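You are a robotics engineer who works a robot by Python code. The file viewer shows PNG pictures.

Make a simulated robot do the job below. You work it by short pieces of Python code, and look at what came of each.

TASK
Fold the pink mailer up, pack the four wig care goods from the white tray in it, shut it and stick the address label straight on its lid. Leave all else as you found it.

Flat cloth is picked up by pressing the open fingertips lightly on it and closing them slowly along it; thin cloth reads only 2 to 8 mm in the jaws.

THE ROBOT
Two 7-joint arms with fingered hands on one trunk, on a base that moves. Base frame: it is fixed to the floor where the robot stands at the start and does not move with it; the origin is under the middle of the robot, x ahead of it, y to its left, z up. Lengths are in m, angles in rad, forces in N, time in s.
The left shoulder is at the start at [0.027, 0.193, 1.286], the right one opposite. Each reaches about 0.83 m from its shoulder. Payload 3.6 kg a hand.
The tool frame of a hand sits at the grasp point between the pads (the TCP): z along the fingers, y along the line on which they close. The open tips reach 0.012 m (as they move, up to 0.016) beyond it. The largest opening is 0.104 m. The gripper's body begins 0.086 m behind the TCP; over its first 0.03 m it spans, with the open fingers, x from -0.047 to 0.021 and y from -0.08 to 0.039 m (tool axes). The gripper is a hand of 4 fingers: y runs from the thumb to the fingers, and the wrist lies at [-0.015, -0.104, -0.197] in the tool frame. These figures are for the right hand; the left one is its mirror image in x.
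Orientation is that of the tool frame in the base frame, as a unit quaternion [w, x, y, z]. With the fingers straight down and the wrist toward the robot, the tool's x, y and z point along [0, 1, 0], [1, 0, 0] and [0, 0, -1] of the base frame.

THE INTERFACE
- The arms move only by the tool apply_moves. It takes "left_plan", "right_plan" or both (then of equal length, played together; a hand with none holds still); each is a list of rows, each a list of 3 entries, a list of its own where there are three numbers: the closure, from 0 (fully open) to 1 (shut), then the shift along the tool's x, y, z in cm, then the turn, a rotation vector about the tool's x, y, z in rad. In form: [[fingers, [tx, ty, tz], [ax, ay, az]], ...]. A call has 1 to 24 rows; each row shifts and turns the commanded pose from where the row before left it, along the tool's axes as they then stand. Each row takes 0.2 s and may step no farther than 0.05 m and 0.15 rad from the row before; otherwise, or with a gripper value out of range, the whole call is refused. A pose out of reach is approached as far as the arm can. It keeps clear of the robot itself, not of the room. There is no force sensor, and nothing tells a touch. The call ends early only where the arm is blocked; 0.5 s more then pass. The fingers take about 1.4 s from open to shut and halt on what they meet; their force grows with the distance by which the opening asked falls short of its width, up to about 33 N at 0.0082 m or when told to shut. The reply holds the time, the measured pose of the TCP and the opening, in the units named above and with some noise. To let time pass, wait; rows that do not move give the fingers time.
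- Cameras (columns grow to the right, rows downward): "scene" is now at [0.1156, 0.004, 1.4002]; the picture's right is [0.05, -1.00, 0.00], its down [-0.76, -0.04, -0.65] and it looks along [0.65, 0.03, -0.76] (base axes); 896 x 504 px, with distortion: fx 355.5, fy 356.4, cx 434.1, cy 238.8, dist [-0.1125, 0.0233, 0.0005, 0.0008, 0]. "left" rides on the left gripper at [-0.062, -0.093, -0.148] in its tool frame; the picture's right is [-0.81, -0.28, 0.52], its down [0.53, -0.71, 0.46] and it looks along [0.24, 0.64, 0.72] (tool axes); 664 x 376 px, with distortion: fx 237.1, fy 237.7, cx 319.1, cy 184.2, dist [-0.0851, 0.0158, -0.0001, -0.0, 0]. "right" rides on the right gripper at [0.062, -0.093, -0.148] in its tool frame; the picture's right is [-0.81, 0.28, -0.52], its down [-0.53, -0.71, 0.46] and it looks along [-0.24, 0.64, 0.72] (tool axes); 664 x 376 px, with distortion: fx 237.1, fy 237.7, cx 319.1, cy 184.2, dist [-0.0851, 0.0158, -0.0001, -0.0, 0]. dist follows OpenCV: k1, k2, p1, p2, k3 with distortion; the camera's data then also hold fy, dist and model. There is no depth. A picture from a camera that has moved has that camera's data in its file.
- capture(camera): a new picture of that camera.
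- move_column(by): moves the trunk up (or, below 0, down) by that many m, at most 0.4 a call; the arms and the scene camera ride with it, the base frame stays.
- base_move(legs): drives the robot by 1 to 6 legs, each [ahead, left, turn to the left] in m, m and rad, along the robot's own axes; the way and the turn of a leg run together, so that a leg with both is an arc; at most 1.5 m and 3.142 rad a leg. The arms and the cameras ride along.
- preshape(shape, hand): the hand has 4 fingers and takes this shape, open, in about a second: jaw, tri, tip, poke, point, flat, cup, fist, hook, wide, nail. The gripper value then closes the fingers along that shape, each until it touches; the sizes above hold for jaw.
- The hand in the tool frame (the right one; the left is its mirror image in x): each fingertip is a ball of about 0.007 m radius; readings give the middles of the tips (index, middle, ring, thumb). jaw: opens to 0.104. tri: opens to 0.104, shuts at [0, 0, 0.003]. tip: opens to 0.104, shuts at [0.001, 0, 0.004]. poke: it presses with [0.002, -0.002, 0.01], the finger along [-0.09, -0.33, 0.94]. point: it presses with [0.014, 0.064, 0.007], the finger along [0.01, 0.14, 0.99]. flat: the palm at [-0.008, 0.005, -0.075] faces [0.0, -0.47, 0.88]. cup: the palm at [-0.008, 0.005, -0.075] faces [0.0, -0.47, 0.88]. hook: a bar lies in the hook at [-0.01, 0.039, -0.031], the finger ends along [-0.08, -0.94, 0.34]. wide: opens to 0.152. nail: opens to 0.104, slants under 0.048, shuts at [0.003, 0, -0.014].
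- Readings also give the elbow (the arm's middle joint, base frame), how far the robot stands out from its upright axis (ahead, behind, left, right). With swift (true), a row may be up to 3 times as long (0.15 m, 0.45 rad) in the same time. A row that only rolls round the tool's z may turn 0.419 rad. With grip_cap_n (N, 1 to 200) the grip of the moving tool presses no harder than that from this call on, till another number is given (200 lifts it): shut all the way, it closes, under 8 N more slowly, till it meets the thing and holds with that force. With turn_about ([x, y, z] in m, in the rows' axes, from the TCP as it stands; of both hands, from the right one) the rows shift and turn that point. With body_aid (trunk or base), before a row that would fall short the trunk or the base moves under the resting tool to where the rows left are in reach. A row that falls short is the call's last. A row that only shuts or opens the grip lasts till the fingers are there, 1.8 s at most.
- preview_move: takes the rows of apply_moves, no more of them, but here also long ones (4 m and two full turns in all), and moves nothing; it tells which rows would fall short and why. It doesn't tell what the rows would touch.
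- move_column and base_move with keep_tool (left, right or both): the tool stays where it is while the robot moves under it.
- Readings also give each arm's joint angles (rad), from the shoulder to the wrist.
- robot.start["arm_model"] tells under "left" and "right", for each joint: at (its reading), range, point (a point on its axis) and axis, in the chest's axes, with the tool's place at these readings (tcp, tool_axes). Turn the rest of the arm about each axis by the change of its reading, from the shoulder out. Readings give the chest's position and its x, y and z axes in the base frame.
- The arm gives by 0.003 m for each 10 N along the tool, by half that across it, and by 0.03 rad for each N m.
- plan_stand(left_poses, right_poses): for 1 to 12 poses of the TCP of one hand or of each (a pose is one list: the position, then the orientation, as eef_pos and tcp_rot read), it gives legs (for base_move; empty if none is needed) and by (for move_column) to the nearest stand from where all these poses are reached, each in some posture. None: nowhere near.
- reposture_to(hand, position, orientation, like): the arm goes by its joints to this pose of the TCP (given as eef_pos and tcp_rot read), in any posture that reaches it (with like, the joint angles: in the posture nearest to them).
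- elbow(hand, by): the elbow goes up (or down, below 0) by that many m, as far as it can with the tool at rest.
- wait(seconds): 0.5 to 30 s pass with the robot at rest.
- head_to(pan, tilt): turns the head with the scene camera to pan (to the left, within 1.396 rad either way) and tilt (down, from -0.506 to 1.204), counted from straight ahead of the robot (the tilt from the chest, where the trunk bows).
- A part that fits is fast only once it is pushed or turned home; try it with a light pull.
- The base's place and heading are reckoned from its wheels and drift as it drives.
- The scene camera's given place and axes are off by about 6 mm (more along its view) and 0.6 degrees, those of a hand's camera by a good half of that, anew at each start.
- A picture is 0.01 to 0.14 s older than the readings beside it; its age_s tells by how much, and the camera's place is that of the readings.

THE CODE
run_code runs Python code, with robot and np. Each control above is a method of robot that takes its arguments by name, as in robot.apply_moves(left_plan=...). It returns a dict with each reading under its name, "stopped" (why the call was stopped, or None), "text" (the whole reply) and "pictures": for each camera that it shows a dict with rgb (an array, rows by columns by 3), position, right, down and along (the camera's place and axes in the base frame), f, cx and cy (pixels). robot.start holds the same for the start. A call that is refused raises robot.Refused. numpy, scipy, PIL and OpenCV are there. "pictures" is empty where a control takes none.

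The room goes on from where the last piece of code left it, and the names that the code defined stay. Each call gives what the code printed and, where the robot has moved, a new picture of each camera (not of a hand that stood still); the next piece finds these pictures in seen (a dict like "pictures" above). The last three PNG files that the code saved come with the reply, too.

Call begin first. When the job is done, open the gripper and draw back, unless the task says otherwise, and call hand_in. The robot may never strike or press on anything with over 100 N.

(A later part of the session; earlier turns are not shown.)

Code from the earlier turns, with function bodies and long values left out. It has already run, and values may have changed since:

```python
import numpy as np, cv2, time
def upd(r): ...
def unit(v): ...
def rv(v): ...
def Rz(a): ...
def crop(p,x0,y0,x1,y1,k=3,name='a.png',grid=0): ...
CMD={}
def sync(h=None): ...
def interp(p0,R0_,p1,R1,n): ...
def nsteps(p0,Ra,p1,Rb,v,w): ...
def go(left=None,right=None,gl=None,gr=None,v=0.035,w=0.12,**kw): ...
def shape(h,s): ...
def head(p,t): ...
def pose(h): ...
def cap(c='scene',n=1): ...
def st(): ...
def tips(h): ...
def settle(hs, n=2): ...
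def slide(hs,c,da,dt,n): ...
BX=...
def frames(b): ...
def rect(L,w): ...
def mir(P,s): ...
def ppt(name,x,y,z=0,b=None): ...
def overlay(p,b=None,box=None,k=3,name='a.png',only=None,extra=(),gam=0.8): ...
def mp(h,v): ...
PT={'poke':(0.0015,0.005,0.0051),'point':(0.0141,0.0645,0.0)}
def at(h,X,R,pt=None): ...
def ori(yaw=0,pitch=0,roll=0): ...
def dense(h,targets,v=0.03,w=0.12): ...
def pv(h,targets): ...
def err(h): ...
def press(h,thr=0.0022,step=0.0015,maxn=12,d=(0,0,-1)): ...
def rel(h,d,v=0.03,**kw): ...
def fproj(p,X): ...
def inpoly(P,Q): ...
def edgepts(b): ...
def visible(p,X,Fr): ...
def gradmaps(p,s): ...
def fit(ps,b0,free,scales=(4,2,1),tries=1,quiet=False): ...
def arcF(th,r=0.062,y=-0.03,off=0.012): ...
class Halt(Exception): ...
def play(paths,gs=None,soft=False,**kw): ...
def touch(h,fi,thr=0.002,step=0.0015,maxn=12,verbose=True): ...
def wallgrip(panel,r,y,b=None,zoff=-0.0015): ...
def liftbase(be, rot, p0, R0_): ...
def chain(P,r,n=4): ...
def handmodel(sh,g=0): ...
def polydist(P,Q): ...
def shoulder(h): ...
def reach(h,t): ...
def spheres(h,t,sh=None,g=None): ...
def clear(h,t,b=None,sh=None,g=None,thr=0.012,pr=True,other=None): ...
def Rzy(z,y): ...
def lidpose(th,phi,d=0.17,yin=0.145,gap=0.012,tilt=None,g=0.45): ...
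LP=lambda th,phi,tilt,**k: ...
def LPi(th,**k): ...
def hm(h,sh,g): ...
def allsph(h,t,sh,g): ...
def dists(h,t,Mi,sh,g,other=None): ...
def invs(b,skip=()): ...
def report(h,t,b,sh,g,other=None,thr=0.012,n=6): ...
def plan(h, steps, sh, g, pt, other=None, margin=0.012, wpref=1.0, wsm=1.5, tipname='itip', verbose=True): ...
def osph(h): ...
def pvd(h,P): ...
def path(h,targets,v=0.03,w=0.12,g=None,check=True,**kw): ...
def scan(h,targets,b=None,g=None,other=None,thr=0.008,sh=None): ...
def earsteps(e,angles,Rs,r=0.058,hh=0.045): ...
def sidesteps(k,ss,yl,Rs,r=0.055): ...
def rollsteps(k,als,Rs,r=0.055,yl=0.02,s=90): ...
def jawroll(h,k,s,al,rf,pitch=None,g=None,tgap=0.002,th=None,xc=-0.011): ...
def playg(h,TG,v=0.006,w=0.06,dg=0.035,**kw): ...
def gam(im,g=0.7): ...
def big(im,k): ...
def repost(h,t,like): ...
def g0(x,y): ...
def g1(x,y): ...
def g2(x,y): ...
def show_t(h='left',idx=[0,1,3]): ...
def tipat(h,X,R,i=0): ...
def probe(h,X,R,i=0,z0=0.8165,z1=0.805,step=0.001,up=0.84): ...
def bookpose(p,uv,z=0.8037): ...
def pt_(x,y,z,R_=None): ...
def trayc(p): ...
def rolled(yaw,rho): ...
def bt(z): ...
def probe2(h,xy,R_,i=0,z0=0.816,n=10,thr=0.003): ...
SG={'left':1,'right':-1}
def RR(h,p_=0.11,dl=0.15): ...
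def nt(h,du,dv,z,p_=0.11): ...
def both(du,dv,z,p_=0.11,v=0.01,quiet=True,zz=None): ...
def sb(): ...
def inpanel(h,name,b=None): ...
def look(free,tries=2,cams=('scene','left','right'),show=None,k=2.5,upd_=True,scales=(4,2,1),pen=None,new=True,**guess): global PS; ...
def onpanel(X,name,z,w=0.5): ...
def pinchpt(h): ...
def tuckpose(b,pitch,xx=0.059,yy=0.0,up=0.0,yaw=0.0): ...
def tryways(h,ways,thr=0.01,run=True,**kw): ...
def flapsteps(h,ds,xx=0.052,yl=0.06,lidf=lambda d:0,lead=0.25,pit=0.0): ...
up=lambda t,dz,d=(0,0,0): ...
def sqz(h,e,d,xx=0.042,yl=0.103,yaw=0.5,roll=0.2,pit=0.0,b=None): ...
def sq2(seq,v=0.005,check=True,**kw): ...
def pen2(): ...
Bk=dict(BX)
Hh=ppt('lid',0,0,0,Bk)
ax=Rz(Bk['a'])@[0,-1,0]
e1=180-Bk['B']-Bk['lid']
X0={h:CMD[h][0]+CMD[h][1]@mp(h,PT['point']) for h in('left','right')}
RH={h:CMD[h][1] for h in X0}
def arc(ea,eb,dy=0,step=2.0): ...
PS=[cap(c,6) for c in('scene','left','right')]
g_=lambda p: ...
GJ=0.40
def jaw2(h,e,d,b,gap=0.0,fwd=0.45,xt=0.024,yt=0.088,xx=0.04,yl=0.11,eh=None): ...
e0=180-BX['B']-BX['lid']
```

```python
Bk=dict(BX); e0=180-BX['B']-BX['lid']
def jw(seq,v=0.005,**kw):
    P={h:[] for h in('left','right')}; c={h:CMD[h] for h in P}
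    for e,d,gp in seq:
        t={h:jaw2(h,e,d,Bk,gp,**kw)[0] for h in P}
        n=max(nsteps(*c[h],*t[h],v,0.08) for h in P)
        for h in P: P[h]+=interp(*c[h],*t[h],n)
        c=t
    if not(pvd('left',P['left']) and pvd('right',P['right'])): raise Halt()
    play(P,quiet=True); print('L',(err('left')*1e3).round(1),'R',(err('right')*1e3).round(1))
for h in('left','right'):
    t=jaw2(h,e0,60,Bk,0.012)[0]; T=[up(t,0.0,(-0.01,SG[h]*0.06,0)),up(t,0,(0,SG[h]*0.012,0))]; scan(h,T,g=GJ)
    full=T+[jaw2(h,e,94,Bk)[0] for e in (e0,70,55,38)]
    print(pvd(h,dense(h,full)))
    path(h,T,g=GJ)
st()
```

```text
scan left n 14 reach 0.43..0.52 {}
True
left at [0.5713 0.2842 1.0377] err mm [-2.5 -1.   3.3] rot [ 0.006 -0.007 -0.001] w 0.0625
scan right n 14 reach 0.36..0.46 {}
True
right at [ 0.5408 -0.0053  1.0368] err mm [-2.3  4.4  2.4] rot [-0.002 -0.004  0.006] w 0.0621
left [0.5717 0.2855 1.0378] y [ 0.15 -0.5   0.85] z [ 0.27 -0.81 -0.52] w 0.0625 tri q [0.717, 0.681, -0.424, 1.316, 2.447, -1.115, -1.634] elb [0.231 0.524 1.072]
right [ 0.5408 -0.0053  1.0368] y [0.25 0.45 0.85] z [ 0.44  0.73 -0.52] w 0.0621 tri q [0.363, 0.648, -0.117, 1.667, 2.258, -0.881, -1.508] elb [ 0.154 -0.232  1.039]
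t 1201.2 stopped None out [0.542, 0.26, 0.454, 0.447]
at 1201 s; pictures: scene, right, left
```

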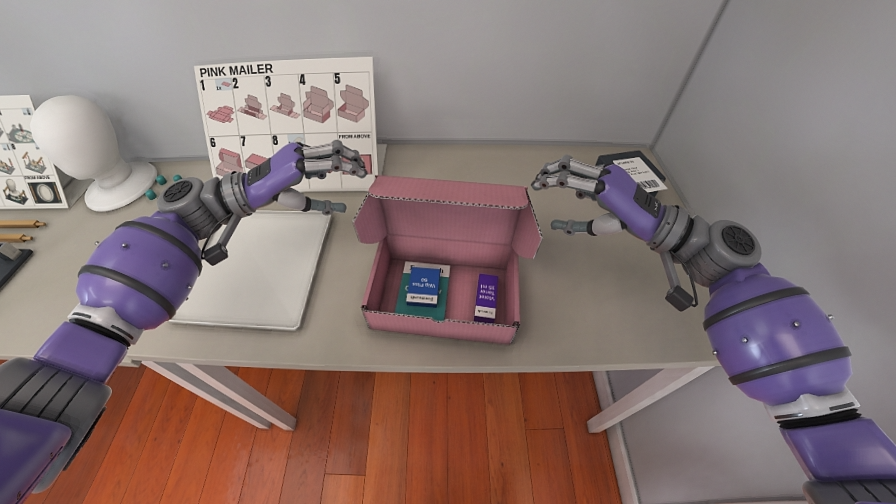

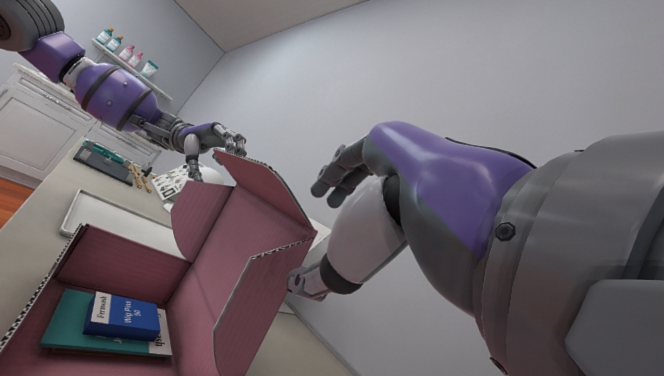

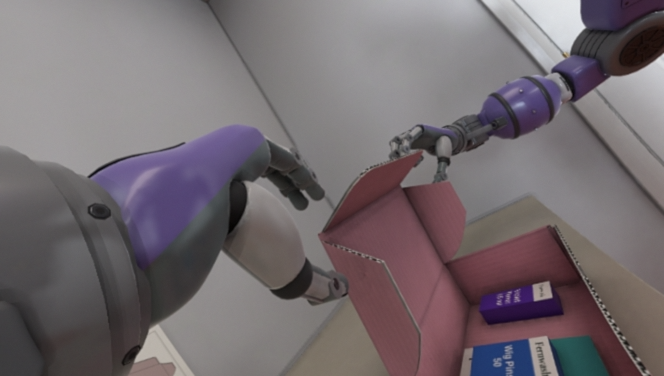

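```python
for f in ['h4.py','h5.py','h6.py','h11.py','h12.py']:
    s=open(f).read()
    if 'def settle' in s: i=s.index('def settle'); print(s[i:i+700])
settle(['left','right'],2); print((err('left')*1e3).round(1),(err('right')*1e3).round(1))
jw([(e0,72,0.010),(e0,84,0.008),(e0,95,0.007)],v=0.004)
def pen3():
    p1=onpanel(tips('left')[3],'dL',-0.012,0.1); p2=onpanel(tips('right')[3],'dR',-0.012,0.1); return lambda b:p1(b)+p2(b)
b=look(['x','y','a','B','lid','tuck','dL','dR'],pen=pen3(),show=0,k=3,dL=92,dR=92); print(inpanel('left','dL')[3],inpanel('right','dR')[3],inpanel('left','tuck')[:2],inpanel('right','tuck')[:2])
```

```text
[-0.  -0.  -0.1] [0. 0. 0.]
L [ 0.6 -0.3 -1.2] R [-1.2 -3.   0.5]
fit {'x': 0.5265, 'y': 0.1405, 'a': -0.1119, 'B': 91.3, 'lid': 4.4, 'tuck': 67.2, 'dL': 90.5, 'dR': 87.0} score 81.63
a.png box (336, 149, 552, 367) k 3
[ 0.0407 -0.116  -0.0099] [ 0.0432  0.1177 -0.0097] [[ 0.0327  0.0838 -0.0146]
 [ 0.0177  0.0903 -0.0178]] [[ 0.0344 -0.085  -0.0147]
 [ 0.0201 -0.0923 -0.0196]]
at 1206 s; pictures: scene, right, left, a.png
```

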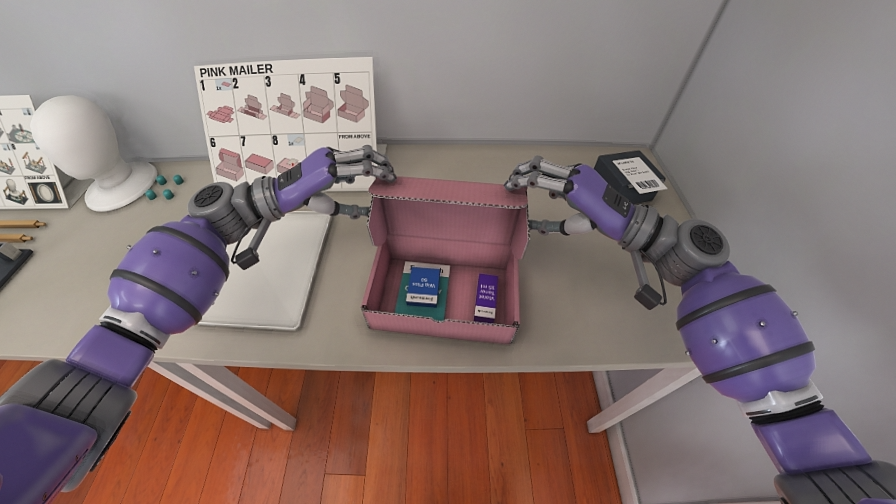

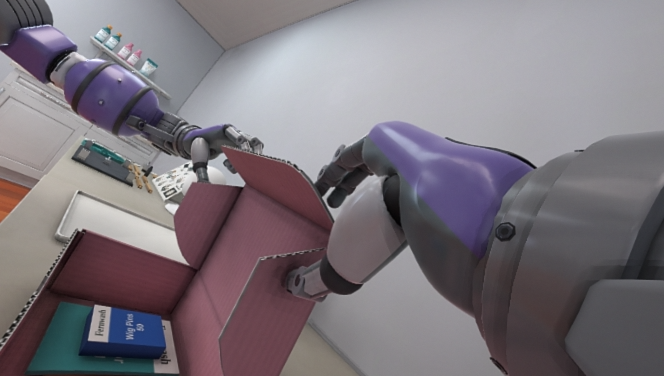

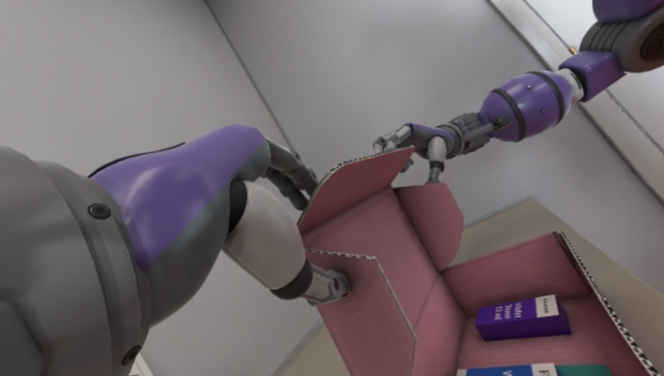

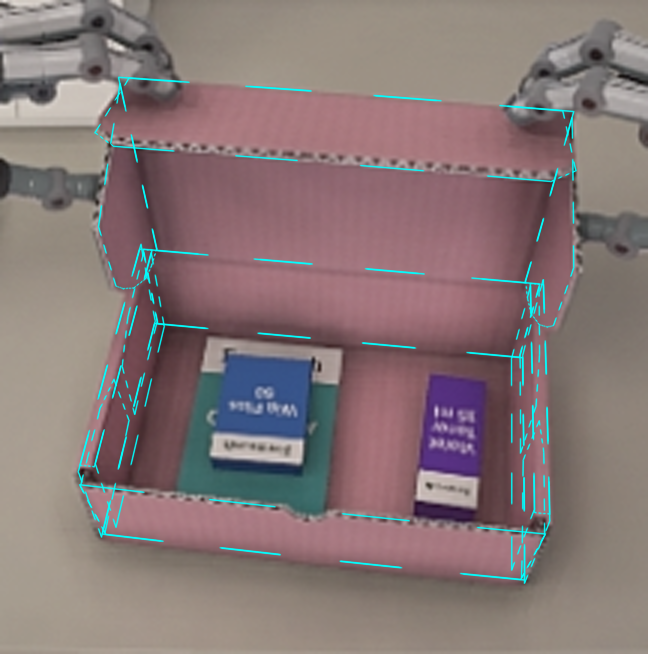

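```python
DY={'left':0.0035,'right':0.0055}
_jaw2=jaw2
def jaw2(h,e,d,b,gap=0.0,**kw):
    t,bb,sp=_jaw2(h,e,d,b,gap,**kw); return (t[0]-Rz(b['a'])@[0,SG[h]*DY[h],0],t[1]),bb,sp
jw([(e0,95,0.006),(e0,95,0.001)],v=0.003)
b=look(['x','y','a','B','lid','tuck','dL','dR'],pen=pen3(),dL=93,dR=93,upd_=False)
jw([(e,95,0.001) for e in (80,76,72,68)],v=0.004)
b=look(['x','y','a','B','lid','tuck','dL','dR'],pen=pen3(),show=0,k=3,dL=93,dR=93,lid=20,tuck=70); print(inpanel('left','dL')[3],inpanel('right','dR')[3],inpanel('left','tuck')[:2],inpanel('right','tuck')[:2])
```

```text
L [ 1.4  0.6 -0.5] R [ 1.1 -3.5  1. ]
fit {'x': 0.5282, 'y': 0.1406, 'a': -0.1153, 'B': 93.7, 'lid': 1.5, 'tuck': 68.9, 'dL': 94.6, 'dR': 94.2} score 77.56
L [ 1.8  1.  -1.1] R [ 1.1 -2.7  2. ]
fit {'x': 0.5258, 'y': 0.1417, 'a': -0.1099, 'B': 88.6, 'lid': 24.0, 'tuck': 74.7, 'dL': 94.3, 'dR': 100.0} score 80.65
a.png box (335, 173, 550, 368) k 3
[ 0.0409 -0.1114 -0.0098] [ 0.0368  0.12   -0.01  ] [[ 0.0305  0.0802 -0.0123]
 [ 0.0136  0.0868 -0.0147]] [[ 0.0309 -0.0834 -0.0096]
 [ 0.0151 -0.0925 -0.0105]]
at 1210 s; pictures: scene, right, left, a.png
```

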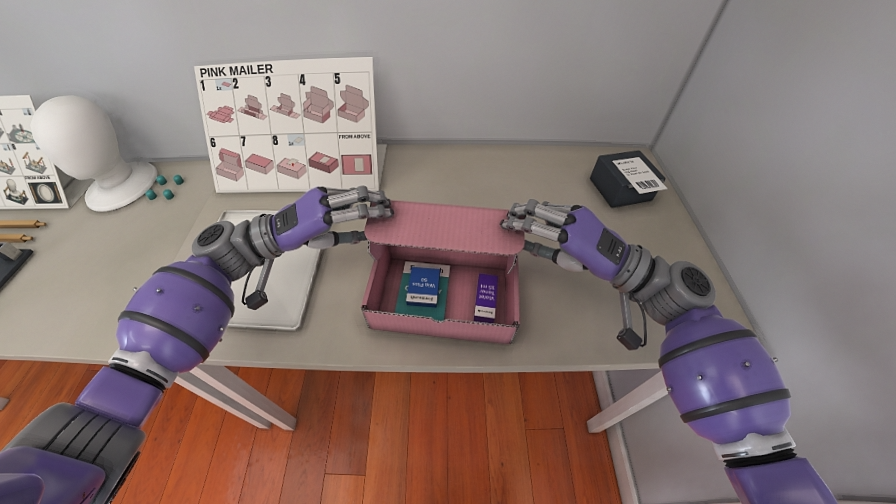

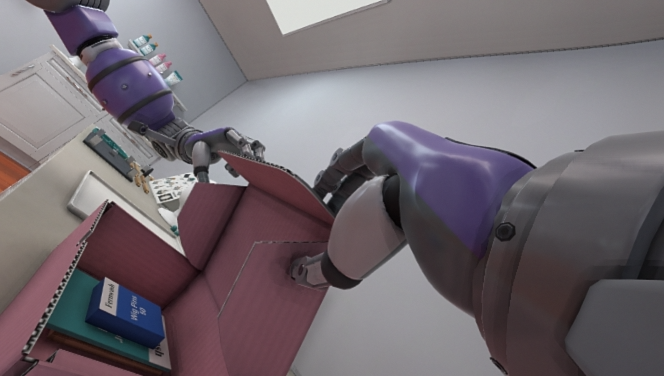

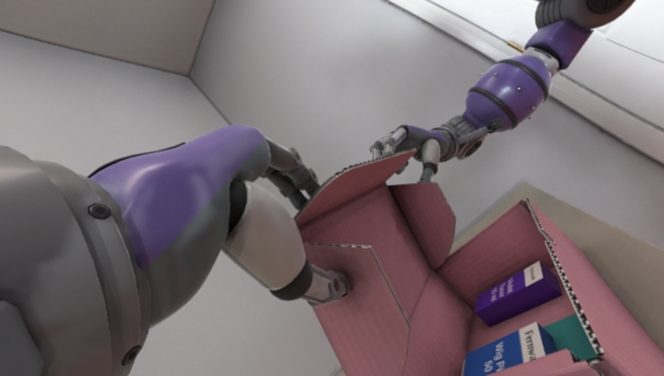

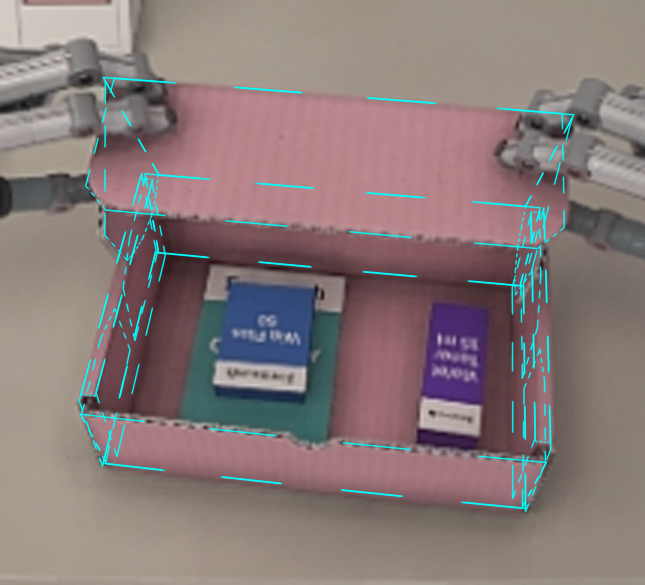

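```python
DY['right']=0.0025
jw([(e,95,0.001) for e in (66,62,58,54,50)],v=0.005)
b=look(['x','y','a','B','lid','tuck','dL','dR'],pen=pen3(),show=0,k=3,dL=94,dR=95,lid=41); print(inpanel('left','dL')[3],inpanel('right','dR')[3],inpanel('left','tuck')[:2],inpanel('right','tuck')[:2])
```

```text
L [1.5 0.6 0.1] R [ 0.8 -2.1  2.2]
fit {'x': 0.5242, 'y': 0.141, 'a': -0.1098, 'B': 89.3, 'lid': 40.7, 'tuck': 75.0, 'dL': 96.1, 'dR': 98.2} score 78.41
a.png box (336, 205, 549, 369) k 3
[ 0.0391 -0.1106 -0.0112] [ 0.0342  0.1185 -0.0095] [[ 0.0297  0.0814 -0.0126]
 [ 0.0125  0.0873 -0.0147]] [[ 0.0298 -0.0851 -0.0087]
 [ 0.0138 -0.0923 -0.0104]]
at 1213 s; pictures: scene, right, left, a.png
```

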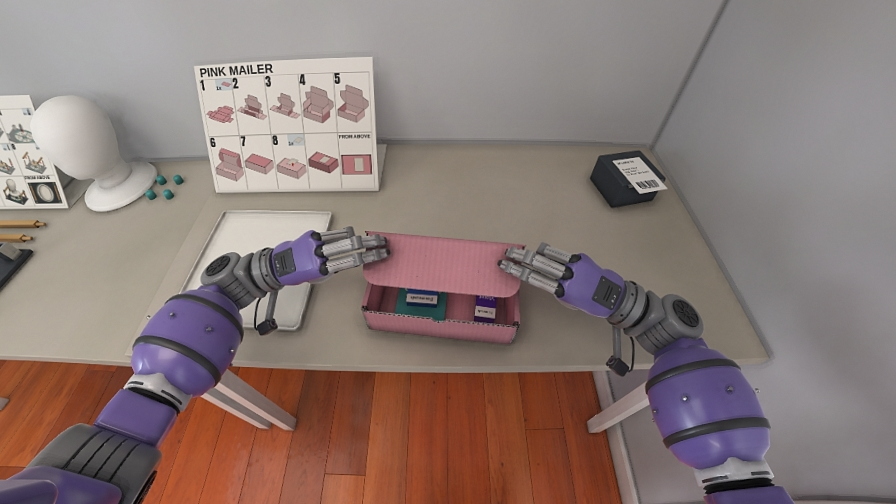

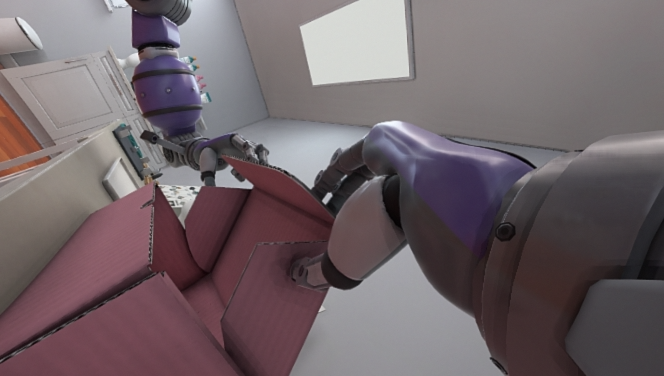

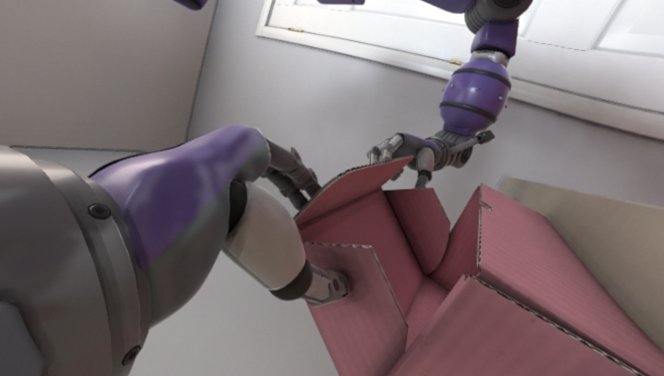

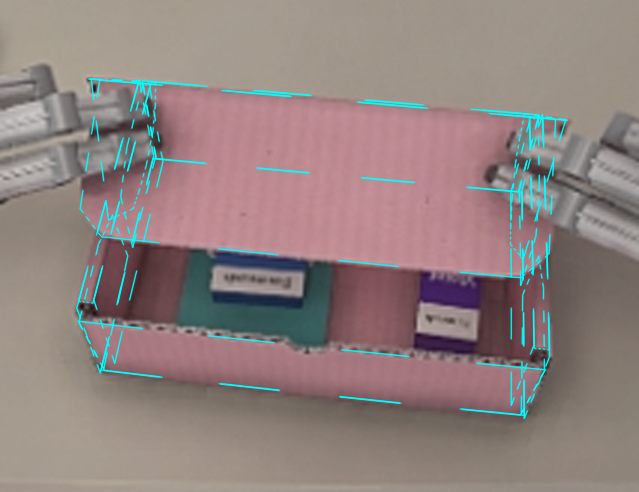

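```python
DY['left']=0.002; DY['right']=0.001
for h in('left','right'): print(report(h,*jaw2(h,35,95,Bk)[:2],'tri',GJ,thr=0.04,n=12))
jw([(e,95,0.001) for e in (46,42,38,35)],v=0.005)
b=look(['x','y','a','B','lid','tuck'],dL=93,dR=93,lid=55)
upd(robot.wait(seconds=4))
def away(h,dy,dn):
    n=-frames(BX)['lid'][:3,2]; return (CMD[h][0]+Rz(BX['a'])@[0,SG[h]*dy,0]+n*dn,CMD[h][1])
go(left=away('left',0.012,0.012),right=away('right',0.012,0.012),v=0.003)
go(left=away('left',0.06,0.02),right=away('right',0.06,0.02),v=0.01)
b=look(['x','y','a','B','F','lid','tuck'],show=0,k=3,dL=90,dR=90,lid=48,tries=3)
```

```text
reach 0.54 itip-tuck:-1 ttip-dL:0 mtip-tuck:2 i-tuck:6 rtip-tuck:8 rtip-lid:9 mtip-lid:10 t-dL:17 m-tuck:20 ttip-rL:20 r-tuck:22 ttip-sL:22
reach 0.49 itip-tuck:-1 ttip-dR:1 mtip-tuck:2 i-tuck:6 rtip-tuck:8 rtip-lid:9 mtip-lid:10 t-dR:18 m-tuck:20 ttip-rR:20 r-tuck:22 ttip-sR:22
L [ 0.8 -0.4 -2.7] R [-1.2 -1.9  1.2]
fit {'x': 0.5267, 'y': 0.1409, 'a': -0.1094, 'B': 91.1, 'lid': 54.0, 'tuck': 75.5} score 62.54
left at [0.4897 0.2646 0.9505] err mm [ 0.9  0.5 -0.6] rot [ 0.001  0.005 -0.003] w 0.0633
right at [0.4614 0.0272 0.9524] err mm [-0.8 -2.1  1.3] rot [ 0.003  0.005 -0.002] w 0.0639
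left at [0.507  0.3233 0.9647] err mm [ 0.3  0.9 -2.8] rot [ 0.001  0.005 -0.003] w 0.0628
right at [ 0.4675 -0.0355  0.9692] err mm [ 0.5 -4.   1.7] rot [ 0.003  0.005 -0.002] w 0.0646
fit {'x': 0.5271, 'y': 0.1382, 'a': -0.0943, 'B': 89.9, 'F': 85.6, 'lid': 48.0, 'tuck': 65.5} score 76.91
a.png box (338, 205, 550, 366) k 3
at 1223 s; pictures: scene, right, left, a.png
```

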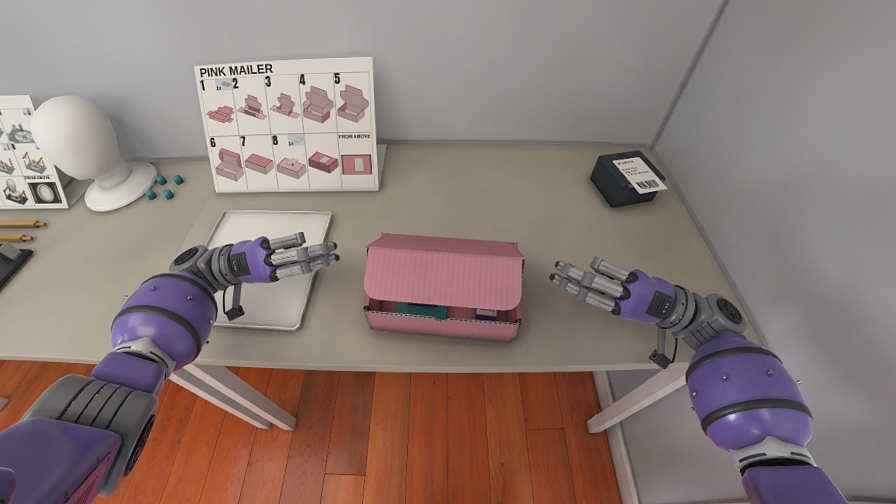

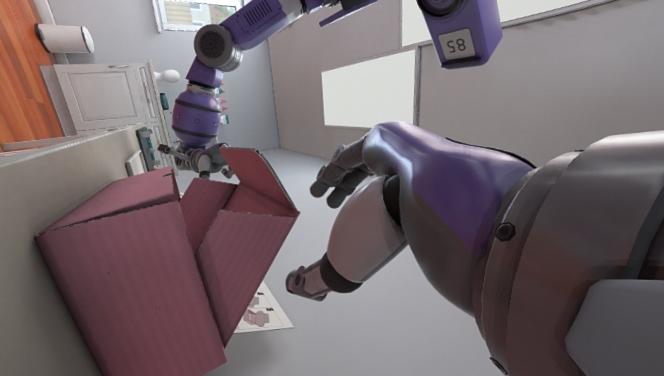

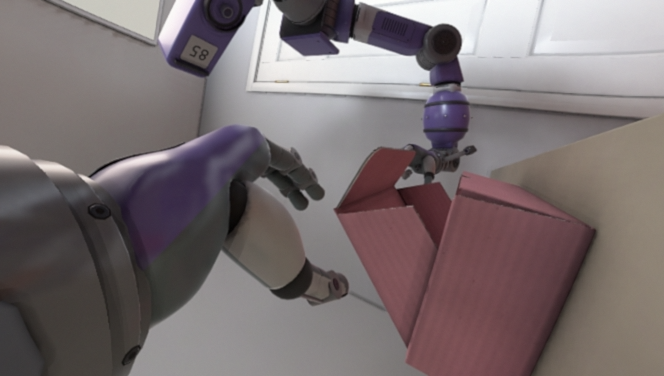

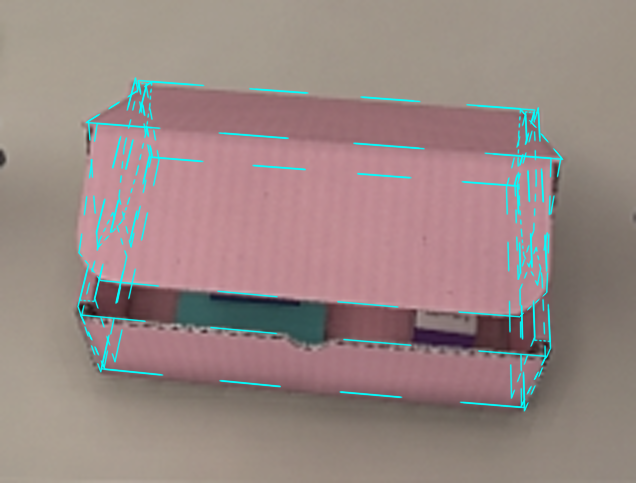

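```python
BX.update(dL=89,dR=89)
def tk(e,t,b,gap=0.0,xt=0.046,xl=0.10,yy=0.0,yaw=0.25,g=None):
    bb=dict(b,lid=180-e-b['B'],tuck=t)
    T_=ppt('tuck',xt,yy,-0.0105-gap,bb); Rb_=Rz(b['a'])
    F_=ppt('lid',xl,0,-0.0115-gap,bb); d=Rb_.T@(F_-T_); d[1]=d[0]*np.tan(yaw); d=Rb_@d
    y_=unit(d); span=np.linalg.norm(d); g_=float(np.clip((0.119-span)/0.108,0,1))
    x_=unit(np.cross([0,0,1],y_)); R_=np.array([x_,y_,np.cross(x_,y_)]).T
    return (T_-R_@[0,-span/2,0.003],R_),g_,bb
e0=180-BX['B']-BX['lid']
SEQ=[(e0,66,0.01),(e0,66,0),(38,80,0),(35,95,0),(32,107,0),(27,107,0),(22,106,0)]
oth=[]
for e,t,gp in SEQ:
    p_,g_,bb=tk(e,t,BX,gp); oth.append(allsph('right',p_,'jaw',g_)); print(round(e),t,round(g_,2),p_[0].round(3),p_[1][:,2].round(2),report('right',p_,bb,'jaw',g_,thr=0.015,n=8))
oth=np.vstack(oth[::2])
for yb,zz in [(0.02,0.065),(0.05,0.065)]:
    out=plan('left',[(BX,ppt('B',zz,yb,-0.0108),ori(BX['a']-1.4,0.1),['B'])],'point',0,'point',other=oth)
```

```text
42 66 0.08 [0.496 0.155 0.978] [-0.18 -0.03 -0.98] reach 0.39 itip-lid:9 ttip-tuck:11 mtip-lid:11
42 66 0.18 [0.494 0.154 0.97 ] [-0.19 -0.03 -0.98] reach 0.39 itip-lid:-2 ttip-tuck:1 mtip-lid:1 rtip-lid:8 i-lid:12
38 80 0.23 [0.49  0.153 0.956] [-0.02 -0.   -1.  ] reach 0.37 itip-lid:-1 ttip-tuck:1 mtip-lid:1 rtip-lid:8 i-lid:12 t-tuck:14
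35 95 0.3 [0.49  0.152 0.945] [ 0.14  0.02 -0.99] reach 0.35 itip-lid:-1 ttip-tuck:1 mtip-lid:1 rtip-lid:7 i-lid:11 t-tuck:11
32 107 0.36 [0.491 0.151 0.936] [ 0.28  0.04 -0.96] reach 0.35 itip-lid:-1 ttip-tuck:1 mtip-lid:2 rtip-lid:7 t-tuck:10 i-lid:10
27 107 0.36 [0.486 0.151 0.926] [ 0.36  0.06 -0.93] reach 0.35 itip-lid:-1 ttip-tuck:1 mtip-lid:1 rtip-lid:6 t-tuck:9 i-lid:11
22 106 0.36 [0.482 0.151 0.915] [ 0.43  0.07 -0.9 ] reach 0.35 itip-lid:-1 ttip-tuck:1 mtip-lid:1 rtip-lid:6 ttip-F:7 t-tuck:9 i-lid:11
[0.614 0.208 0.89 ] z [-0.2   0.36 -0.91] y [ 0.29 -0.87 -0.4 ] reach 0.58 itip-B:1 i-B:6 ttip-lid:6 i-lid:7 itip-lid:9 cam-other:11
[0.615 0.236 0.894] z [-0.21  0.41 -0.89] y [ 0.31 -0.83 -0.46] reach 0.58 itip-B:1 i-B:6 i-lid:7 ttip-lid:8 itip-lid:9
at 1223 s; pictures: none, as the robot has not moved
```

```python
path('left',[up(CMD['left'],0.04,(0,0.04,0)),(np.array([0.52,0.40,1.0]),ori(-1.3,0.1))])
path('right',[up(CMD['right'],0.04,(0,-0.03,0)),(np.array([0.48,-0.06,1.03]),ori(0.6,0.1))])
shape('left','point'); shape('right','jaw')
r=upd(robot.base_move(legs=[[0.05,0.0,0.0]])); print(r['stopped'], r['robot x, y, heading']); sync(); head(0,0.95)
b=look(['x','y','a','B','F','lid','tuck'],show=0,k=3,tries=3); st()
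e0=180-BX['B']-BX['lid']; t0=BX['tuck']
SEQ=[(e0,t0,0.01),(e0,t0,0),(38,80,0),(35,95,0),(32,107,0),(27,107,0),(22,106,0)]
TK=[tk(e,t,BX,gp,yy=-0.0) for e,t,gp in SEQ]
oth=np.vstack([allsph('right',p_,'jaw',g_) for p_,g_,bb in TK[::2]]); print([round(reach('right',p_),2) for p_,_,_ in TK])
out=plan('left',[(BX,ppt('B',0.064,0.035,-0.0108),ori(BX['a']-1.55,0.1),['B'])],'point',0,'point',other=oth)
```

```text
left at [0.5197 0.3998 0.9981] err mm [-0.3 -0.2 -1.9] rot [0.002 0.001 0.004] w 0.0629
right at [ 0.4809 -0.0634  1.0298] err mm [ 0.9 -3.4 -0.2] rot [ 0.005  0.004 -0.003] w 0.0646
None [0.0706, 0.171, 0.276]
fit {'x': 0.5253, 'y': 0.1395, 'a': -0.0955, 'B': 89.7, 'F': 86.8, 'lid': 48.0, 'tuck': 63.1} score 82.96
a.png box (333, 197, 554, 364) k 3
left [0.5702 0.3999 0.9975] y [ 0.27 -0.96  0.1 ] z [ 0.03 -0.09 -1.  ] w 0.0 point q [0.944, 1.035, -0.688, 1.6, 1.787, -1.241, -1.014] elb [0.271 0.595 1.167]
right [ 0.5308 -0.0631  1.0299] y [0.82 0.56 0.1 ] z [ 0.08  0.06 -0.99] w 0.0973 jaw q [0.597, 1.138, -0.421, 2.224, 1.089, -1.056, 0.206] elb [ 0.218 -0.33   1.166]
t 1236.6 stopped None out [0.505, 0.26, 0.525, 0.548]
[0.36, 0.36, 0.33, 0.32, 0.32, 0.32, 0.33]
[0.625 0.226 0.884] z [-0.25  0.32 -0.91] y [ 0.1  -0.93 -0.36] reach 0.57 itip-B:1 i-B:6 i-lid:7 itip-lid:9 ttip-lid:10
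at 1241 s; pictures: scene, right, left, a.png
```

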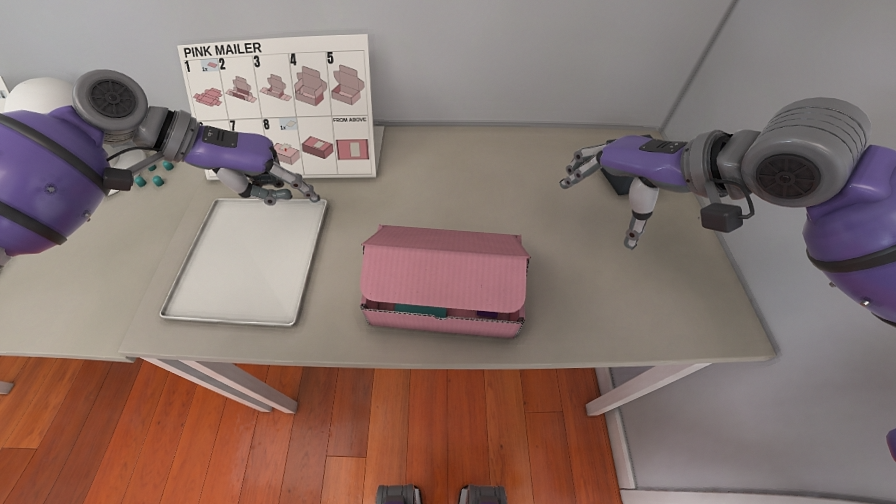

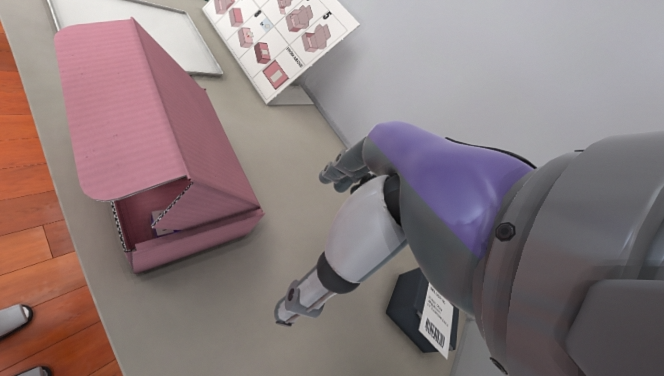

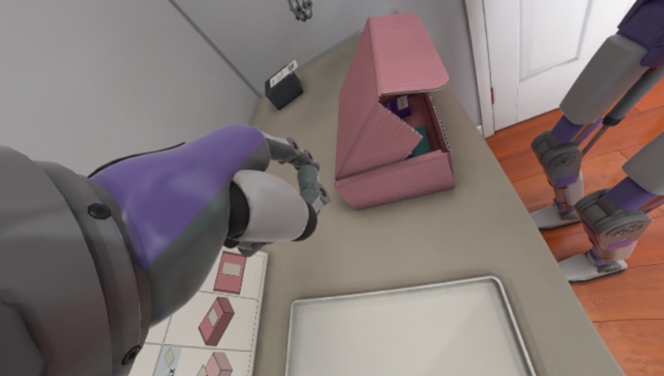

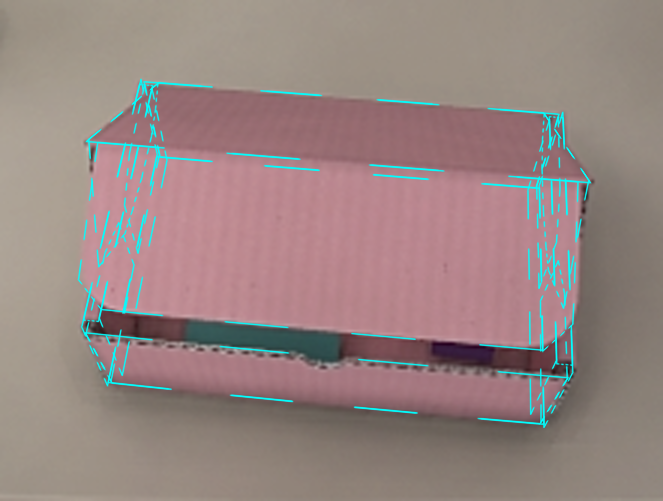

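```python
tl=plan('left',[(BX,ppt('B',0.063,0.022,-0.0112),ori(BX['a']-1.5,0.0),['B'])],'point',0,'point',other=oth)[0]
tryways('left',[[(np.array([0.62,0.33,0.98]),ori(-1.45,-0.1)),up(tl,0.06,(0.012,0.01,0)),up(tl,0.01,(0.012,0,0)),up(tl,0,(0.008,0,0))]],v=0.025)
settle(['left'],1); path('left',[tl],v=0.002); show_t('left',[0])
p_,g_,_=TK[0]
tryways('right',[[(np.array([0.49,0.05,1.04]),ori(0.3,-0.05)),up(p_,0.04),up(p_,0.008)]],v=0.025,g=g_)
settle(['right'],1)
b=look(['x','y','a','B','lid','tuck'],show=0,k=3,upd_=False); print(inpanel('right','tuck',b)[3],inpanel('right','lid',b)[:2],inpanel('left','B',b)[0]); st()
```

```text
[0.625 0.212 0.885] z [-0.23  0.35 -0.91] y [ 0.1  -0.92 -0.38] reach 0.57 itip-B:1 i-B:7 i-lid:8 ttip-lid:10 itip-lid:10 ttip-B:12
scan left n 19 reach 0.47..0.58 {'B': (9, 'itip', 18)}
left at [0.6331 0.2123 0.8852] err mm [0.3 0.  0. ] rot [ 0.003  0.    -0.003] w 0.0
left at [0.6254 0.2124 0.8859] err mm [0.7 0.1 0.7] rot [ 0.002 -0.001  0.005] w 0.0
g 0.0 err [0.7 0.1 0.7] [ 0.002 -0.001  0.005] w 0.0 [[0.6186, 0.1519, 0.864]] [[-14.1, 63.1, 0.1]]
scan right n 19 reach 0.27..0.36 {}
right at [0.4976 0.1555 0.9865] err mm [ 2.8 -0.6 -1.4] rot [ 0.002 -0.006  0.003] w 0.096
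fit {'x': 0.5254, 'y': 0.1428, 'a': -0.0848, 'B': 90.6, 'lid': 46.2, 'tuck': 63.9} score 40.77
a.png box (331, 198, 552, 363) k 3
[ 0.0424 -0.0024 -0.0241] [[ 0.1051  0.0276 -0.0235]
 [ 0.0998  0.012  -0.0283]] [ 0.0629  0.0165 -0.013 ]
left [0.6247 0.2119 0.8859] y [ 0.11 -0.92 -0.38] z [-0.23  0.35 -0.91] w 0.0 point q [1.312, 0.188, -1.147, 0.822, 1.307, -1.426, -0.838] elb [0.42  0.371 1.15 ]
right [0.4974 0.1554 0.9865] y [ 0.97  0.15 -0.21] z [-0.2  -0.03 -0.98] w 0.096 jaw q [1.138, 0.379, -1.161, 2.072, 0.627, -1.803, 1.175] elb [ 0.383 -0.134  1.112]
t 1253.7 stopped None out [0.614, 0.26, 0.302, 0.349]
at 1254 s; pictures: scene, right, left, a.png
```

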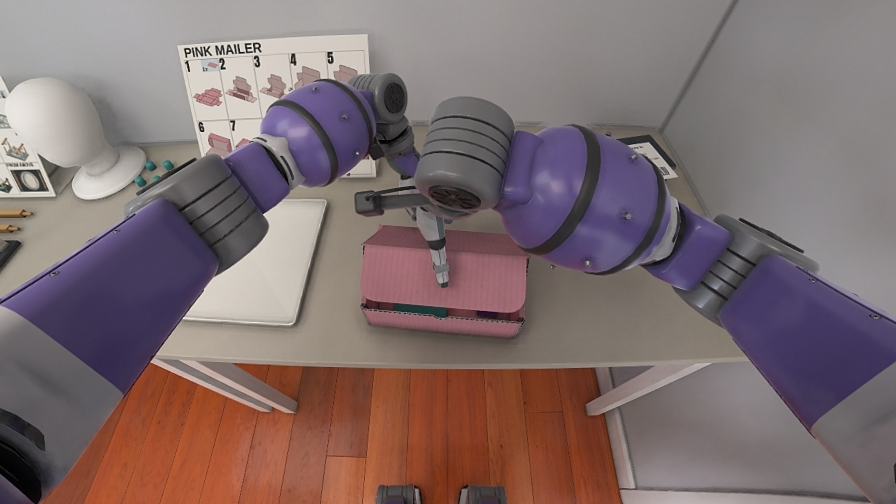

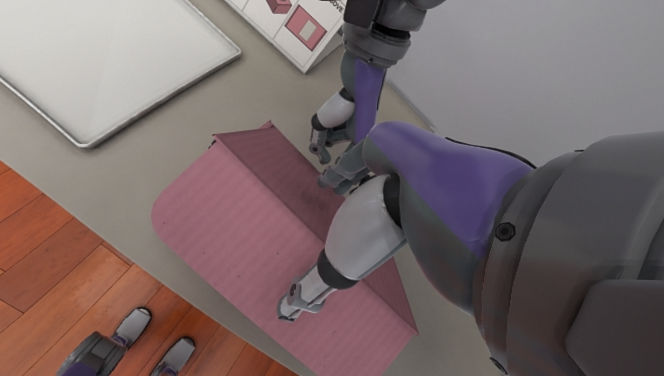

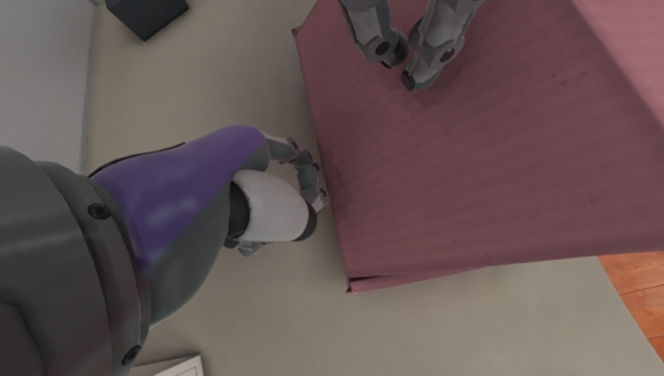

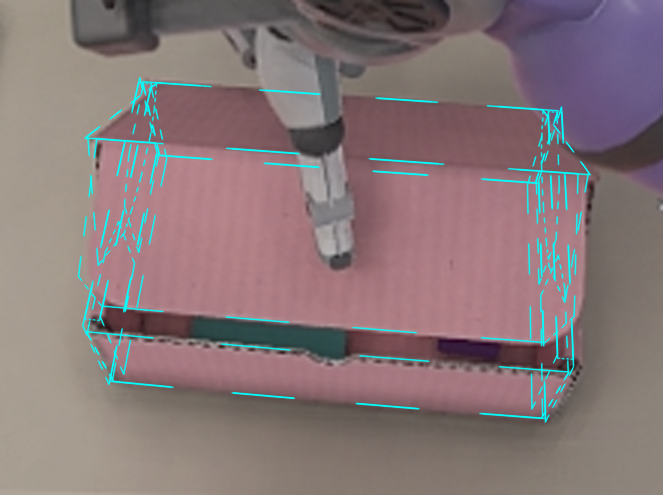

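```python
st()
print(BX)
import inspect
print(SEQ)
for p,g,b in TK: print(np.round(p[0],4), round(g,3))
print(pose('right')); print(tips('right'))
```

```text
left [0.6247 0.2119 0.8859] y [ 0.11 -0.92 -0.38] z [-0.23  0.35 -0.91] w 0.0 point q [1.312, 0.188, -1.147, 0.822, 1.307, -1.426, -0.838] elb [0.42  0.371 1.15 ]
right [0.4974 0.1554 0.9865] y [ 0.97  0.15 -0.21] z [-0.2  -0.03 -0.98] w 0.096 jaw q [1.138, 0.379, -1.161, 2.072, 0.627, -1.803, 1.175] elb [ 0.383 -0.134  1.112]
t 1253.7 stopped None out [0.614, 0.26, 0.302, 0.349]
{'x': np.float64(0.5253288244300864), 'y': np.float64(0.1394503463515695), 'a': np.float64(-0.09548111119509949), 'z': 0.801, 'F': np.float64(86.78220882858926), 'B': np.float64(89.7151905186985), 'lid': np.float64(47.98545172335492), 'tuck': np.float64(63.14662742660025), 'dL': 89, 'dR': 89, 'eFL': 90, 'eFR': 90, 'eBL': 90, 'eBR': 90, 'sL': 90, 'sR': 90, 'rL': 90, 'rR': 90, 'iL': 90, 'iR': 90}
[(np.float64(42.299357757946574), np.float64(63.14662742660025), 0.01), (np.float64(42.299357757946574), np.float64(63.14662742660025), 0), (38, 80, 0), (35, 95, 0), (32, 107, 0), (27, 107, 0), (22, 106, 0)]
[0.4948 0.156  0.9799] 0.074
[0.4931 0.1549 0.9715] 0.174
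[0.4887 0.1547 0.9564] 0.23
[0.4885 0.1536 0.9454] 0.297
[0.4891 0.1522 0.9363] 0.361
[0.4848 0.1523 0.9259] 0.362
[0.481  0.1524 0.9154] 0.358
(array([0.4974, 0.1554, 0.9865]), array([[-0.1567,  0.9665, -0.2035],
       [ 0.9876,  0.1535, -0.0315],
       [ 0.0008, -0.2059, -0.9786]]))
[[0.5451 0.1689 0.971 ]
 [0.551  0.1527 0.9709]
 [0.5559 0.1364 0.9748]
 [0.4426 0.1474 0.9952]]
at 1254 s; pictures: none, as the robot has not moved
```

```python
playg('right',[(p,g) for p,g,_ in TK[0:3]])
st(); print(err('right')); print(tips('right'))
```

```text
right at [0.488  0.1556 0.9578] err mm [-0.7  0.9  1.4] rot [-0.003  0.006 -0.004] w 0.079
left [0.6244 0.2118 0.8859] y [ 0.11 -0.92 -0.38] z [-0.23  0.35 -0.91] w 0.0 point q [1.314, 0.192, -1.147, 0.829, 1.307, -1.428, -0.834] elb [0.419 0.373 1.152]
right [0.488  0.1556 0.9578] y [ 0.99  0.15 -0.02] z [-0.02 -0.01 -1.  ] w 0.079 jaw q [1.059, 0.443, -1.302, 2.182, 0.335, -1.709, 1.271] elb [ 0.363 -0.153  1.089]
t 1255.8 stopped None out [0.613, 0.26, 0.303, 0.365]
[-0.0007  0.0009  0.0014]
[[0.5356 0.1683 0.9521]
 [0.5363 0.1517 0.9529]
 [0.5381 0.1355 0.9568]
 [0.4431 0.1476 0.9563]]
at 1256 s; pictures: scene, right
```

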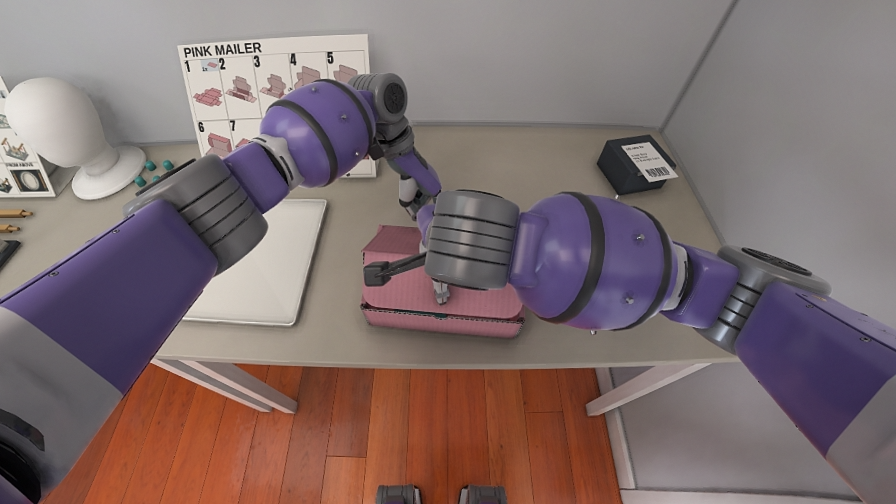

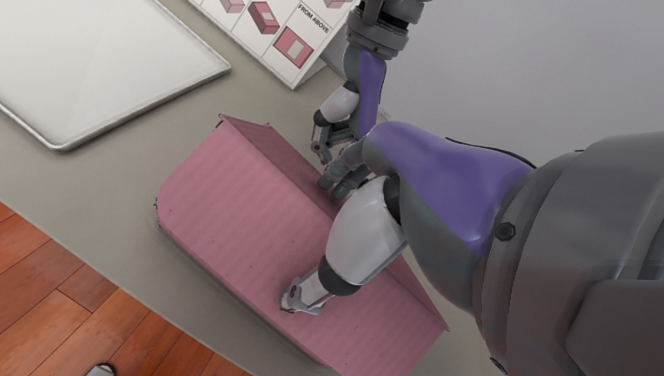

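```python
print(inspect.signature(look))
import subprocess
print(subprocess.run("grep -n 'def look' *.py; ls",shell=True,capture_output=True,text=True).stdout)
```

```text
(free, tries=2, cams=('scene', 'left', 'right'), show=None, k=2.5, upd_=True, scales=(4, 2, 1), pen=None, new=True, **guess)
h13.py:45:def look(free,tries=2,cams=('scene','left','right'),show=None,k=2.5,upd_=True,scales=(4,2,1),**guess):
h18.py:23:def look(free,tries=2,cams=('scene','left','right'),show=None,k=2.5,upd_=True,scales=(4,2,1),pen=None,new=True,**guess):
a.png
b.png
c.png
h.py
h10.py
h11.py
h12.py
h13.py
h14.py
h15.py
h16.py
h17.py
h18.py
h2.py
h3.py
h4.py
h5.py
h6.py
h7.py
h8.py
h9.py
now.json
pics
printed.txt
at 1256 s; pictures: none, as the robot has not moved
```

```python
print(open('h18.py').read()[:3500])
look(['x','y','a','lid','tuck'],show='scene',upd_=False,lid=52,tuck=80)
```

```text
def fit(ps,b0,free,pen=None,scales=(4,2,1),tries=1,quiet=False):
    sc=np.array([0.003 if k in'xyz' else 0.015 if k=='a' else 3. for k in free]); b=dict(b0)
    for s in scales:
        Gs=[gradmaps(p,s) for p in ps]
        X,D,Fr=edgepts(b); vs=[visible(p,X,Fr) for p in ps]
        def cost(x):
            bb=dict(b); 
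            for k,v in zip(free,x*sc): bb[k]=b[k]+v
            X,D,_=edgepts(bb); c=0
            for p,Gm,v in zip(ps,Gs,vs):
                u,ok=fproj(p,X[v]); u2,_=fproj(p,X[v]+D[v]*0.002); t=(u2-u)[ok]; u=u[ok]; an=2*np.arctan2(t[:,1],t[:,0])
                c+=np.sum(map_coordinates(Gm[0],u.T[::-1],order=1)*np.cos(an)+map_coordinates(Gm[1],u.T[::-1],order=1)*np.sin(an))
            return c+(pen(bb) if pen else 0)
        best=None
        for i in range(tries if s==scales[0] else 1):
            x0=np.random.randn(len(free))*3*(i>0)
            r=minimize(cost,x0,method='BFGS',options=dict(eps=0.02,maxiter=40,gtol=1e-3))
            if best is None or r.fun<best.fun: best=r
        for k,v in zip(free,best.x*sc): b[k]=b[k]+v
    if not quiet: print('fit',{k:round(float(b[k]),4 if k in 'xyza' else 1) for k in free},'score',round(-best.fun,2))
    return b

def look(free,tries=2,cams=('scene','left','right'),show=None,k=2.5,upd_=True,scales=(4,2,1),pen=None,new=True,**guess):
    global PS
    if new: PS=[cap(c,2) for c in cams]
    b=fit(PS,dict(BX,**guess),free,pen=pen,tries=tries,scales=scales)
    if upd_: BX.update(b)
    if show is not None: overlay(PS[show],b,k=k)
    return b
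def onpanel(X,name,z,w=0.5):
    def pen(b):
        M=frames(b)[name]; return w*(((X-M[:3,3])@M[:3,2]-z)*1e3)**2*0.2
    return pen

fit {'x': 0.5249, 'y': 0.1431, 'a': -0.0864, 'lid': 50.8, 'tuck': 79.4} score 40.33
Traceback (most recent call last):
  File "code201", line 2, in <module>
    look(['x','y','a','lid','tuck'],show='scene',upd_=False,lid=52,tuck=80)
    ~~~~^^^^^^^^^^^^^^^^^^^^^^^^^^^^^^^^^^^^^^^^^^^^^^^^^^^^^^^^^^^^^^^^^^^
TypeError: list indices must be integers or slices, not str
at 1256 s; pictures: none, as the robot has not moved
```

```python
playg('right',[(p,g) for p,g,_ in TK[3:5]])
print(err('right')); print(tips('right'))
b=look(['x','y','a','lid','tuck'],show=0,upd_=False,lid=58,tuck=105)
```

```text
right at [0.487  0.154  0.9374] err mm [-2.1  1.7  1.1] rot [-0.001  0.01  -0.002] w 0.0642
[-0.0021  0.0017  0.0011]
[[0.5254 0.166  0.9441]
 [0.5251 0.1485 0.944 ]
 [0.5232 0.1319 0.9462]
 [0.4475 0.1477 0.923 ]]
fit {'x': 0.5242, 'y': 0.1427, 'a': -0.0908, 'lid': 56.4, 'tuck': 97.8} score 35.22
a.png box (332, 198, 549, 364) k 2.5
at 1258 s; pictures: scene, right, a.png
```

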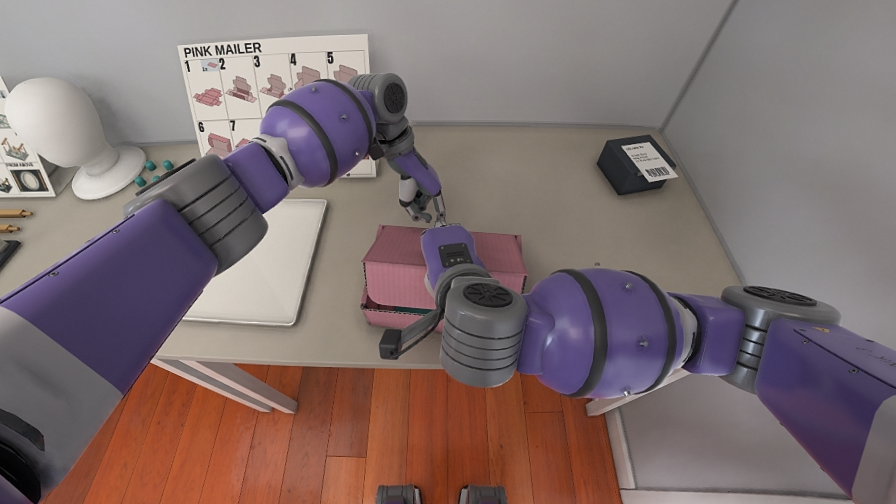

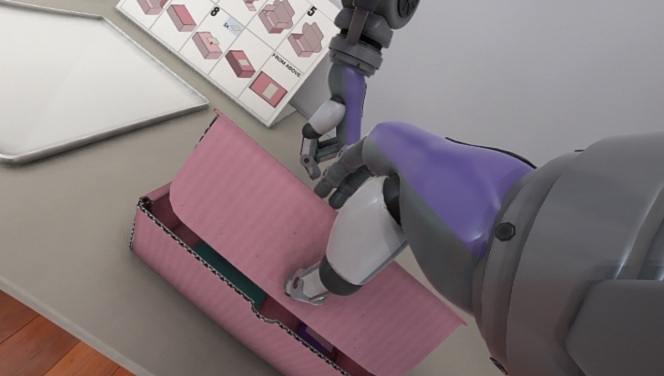

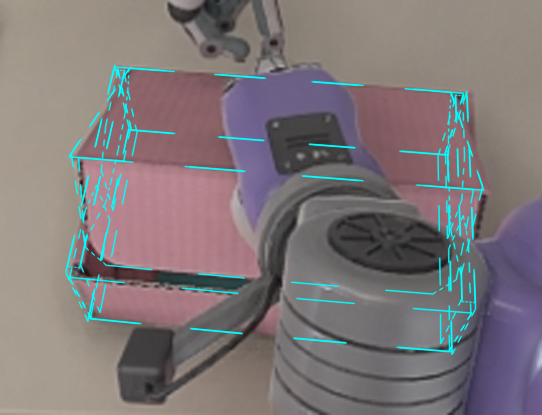

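```python
overlay(PS[2],b,k=2.5)
def tipinfo(b):
    Fr=frames(b)
    M=Fr['tuck']; tip=ppt('tuck',0.075,0,0,b); 
    Rb=Rz(b['a']); o=np.array([b['x'],b['y'],b['z']])
    print('tuck tip (box)',np.round(Rb.T@(tip-o),4),' front top',np.round(Rb.T@(ppt('F',0.081,0,0,b)-o),4) if 'F' in Fr else list(Fr))
tipinfo(b)
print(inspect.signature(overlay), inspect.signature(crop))
```

```text
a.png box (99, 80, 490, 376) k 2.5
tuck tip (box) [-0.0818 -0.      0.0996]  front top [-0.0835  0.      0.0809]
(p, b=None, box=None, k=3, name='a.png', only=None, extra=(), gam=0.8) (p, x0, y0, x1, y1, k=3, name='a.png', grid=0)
at 1258 s; pictures: a.png
```

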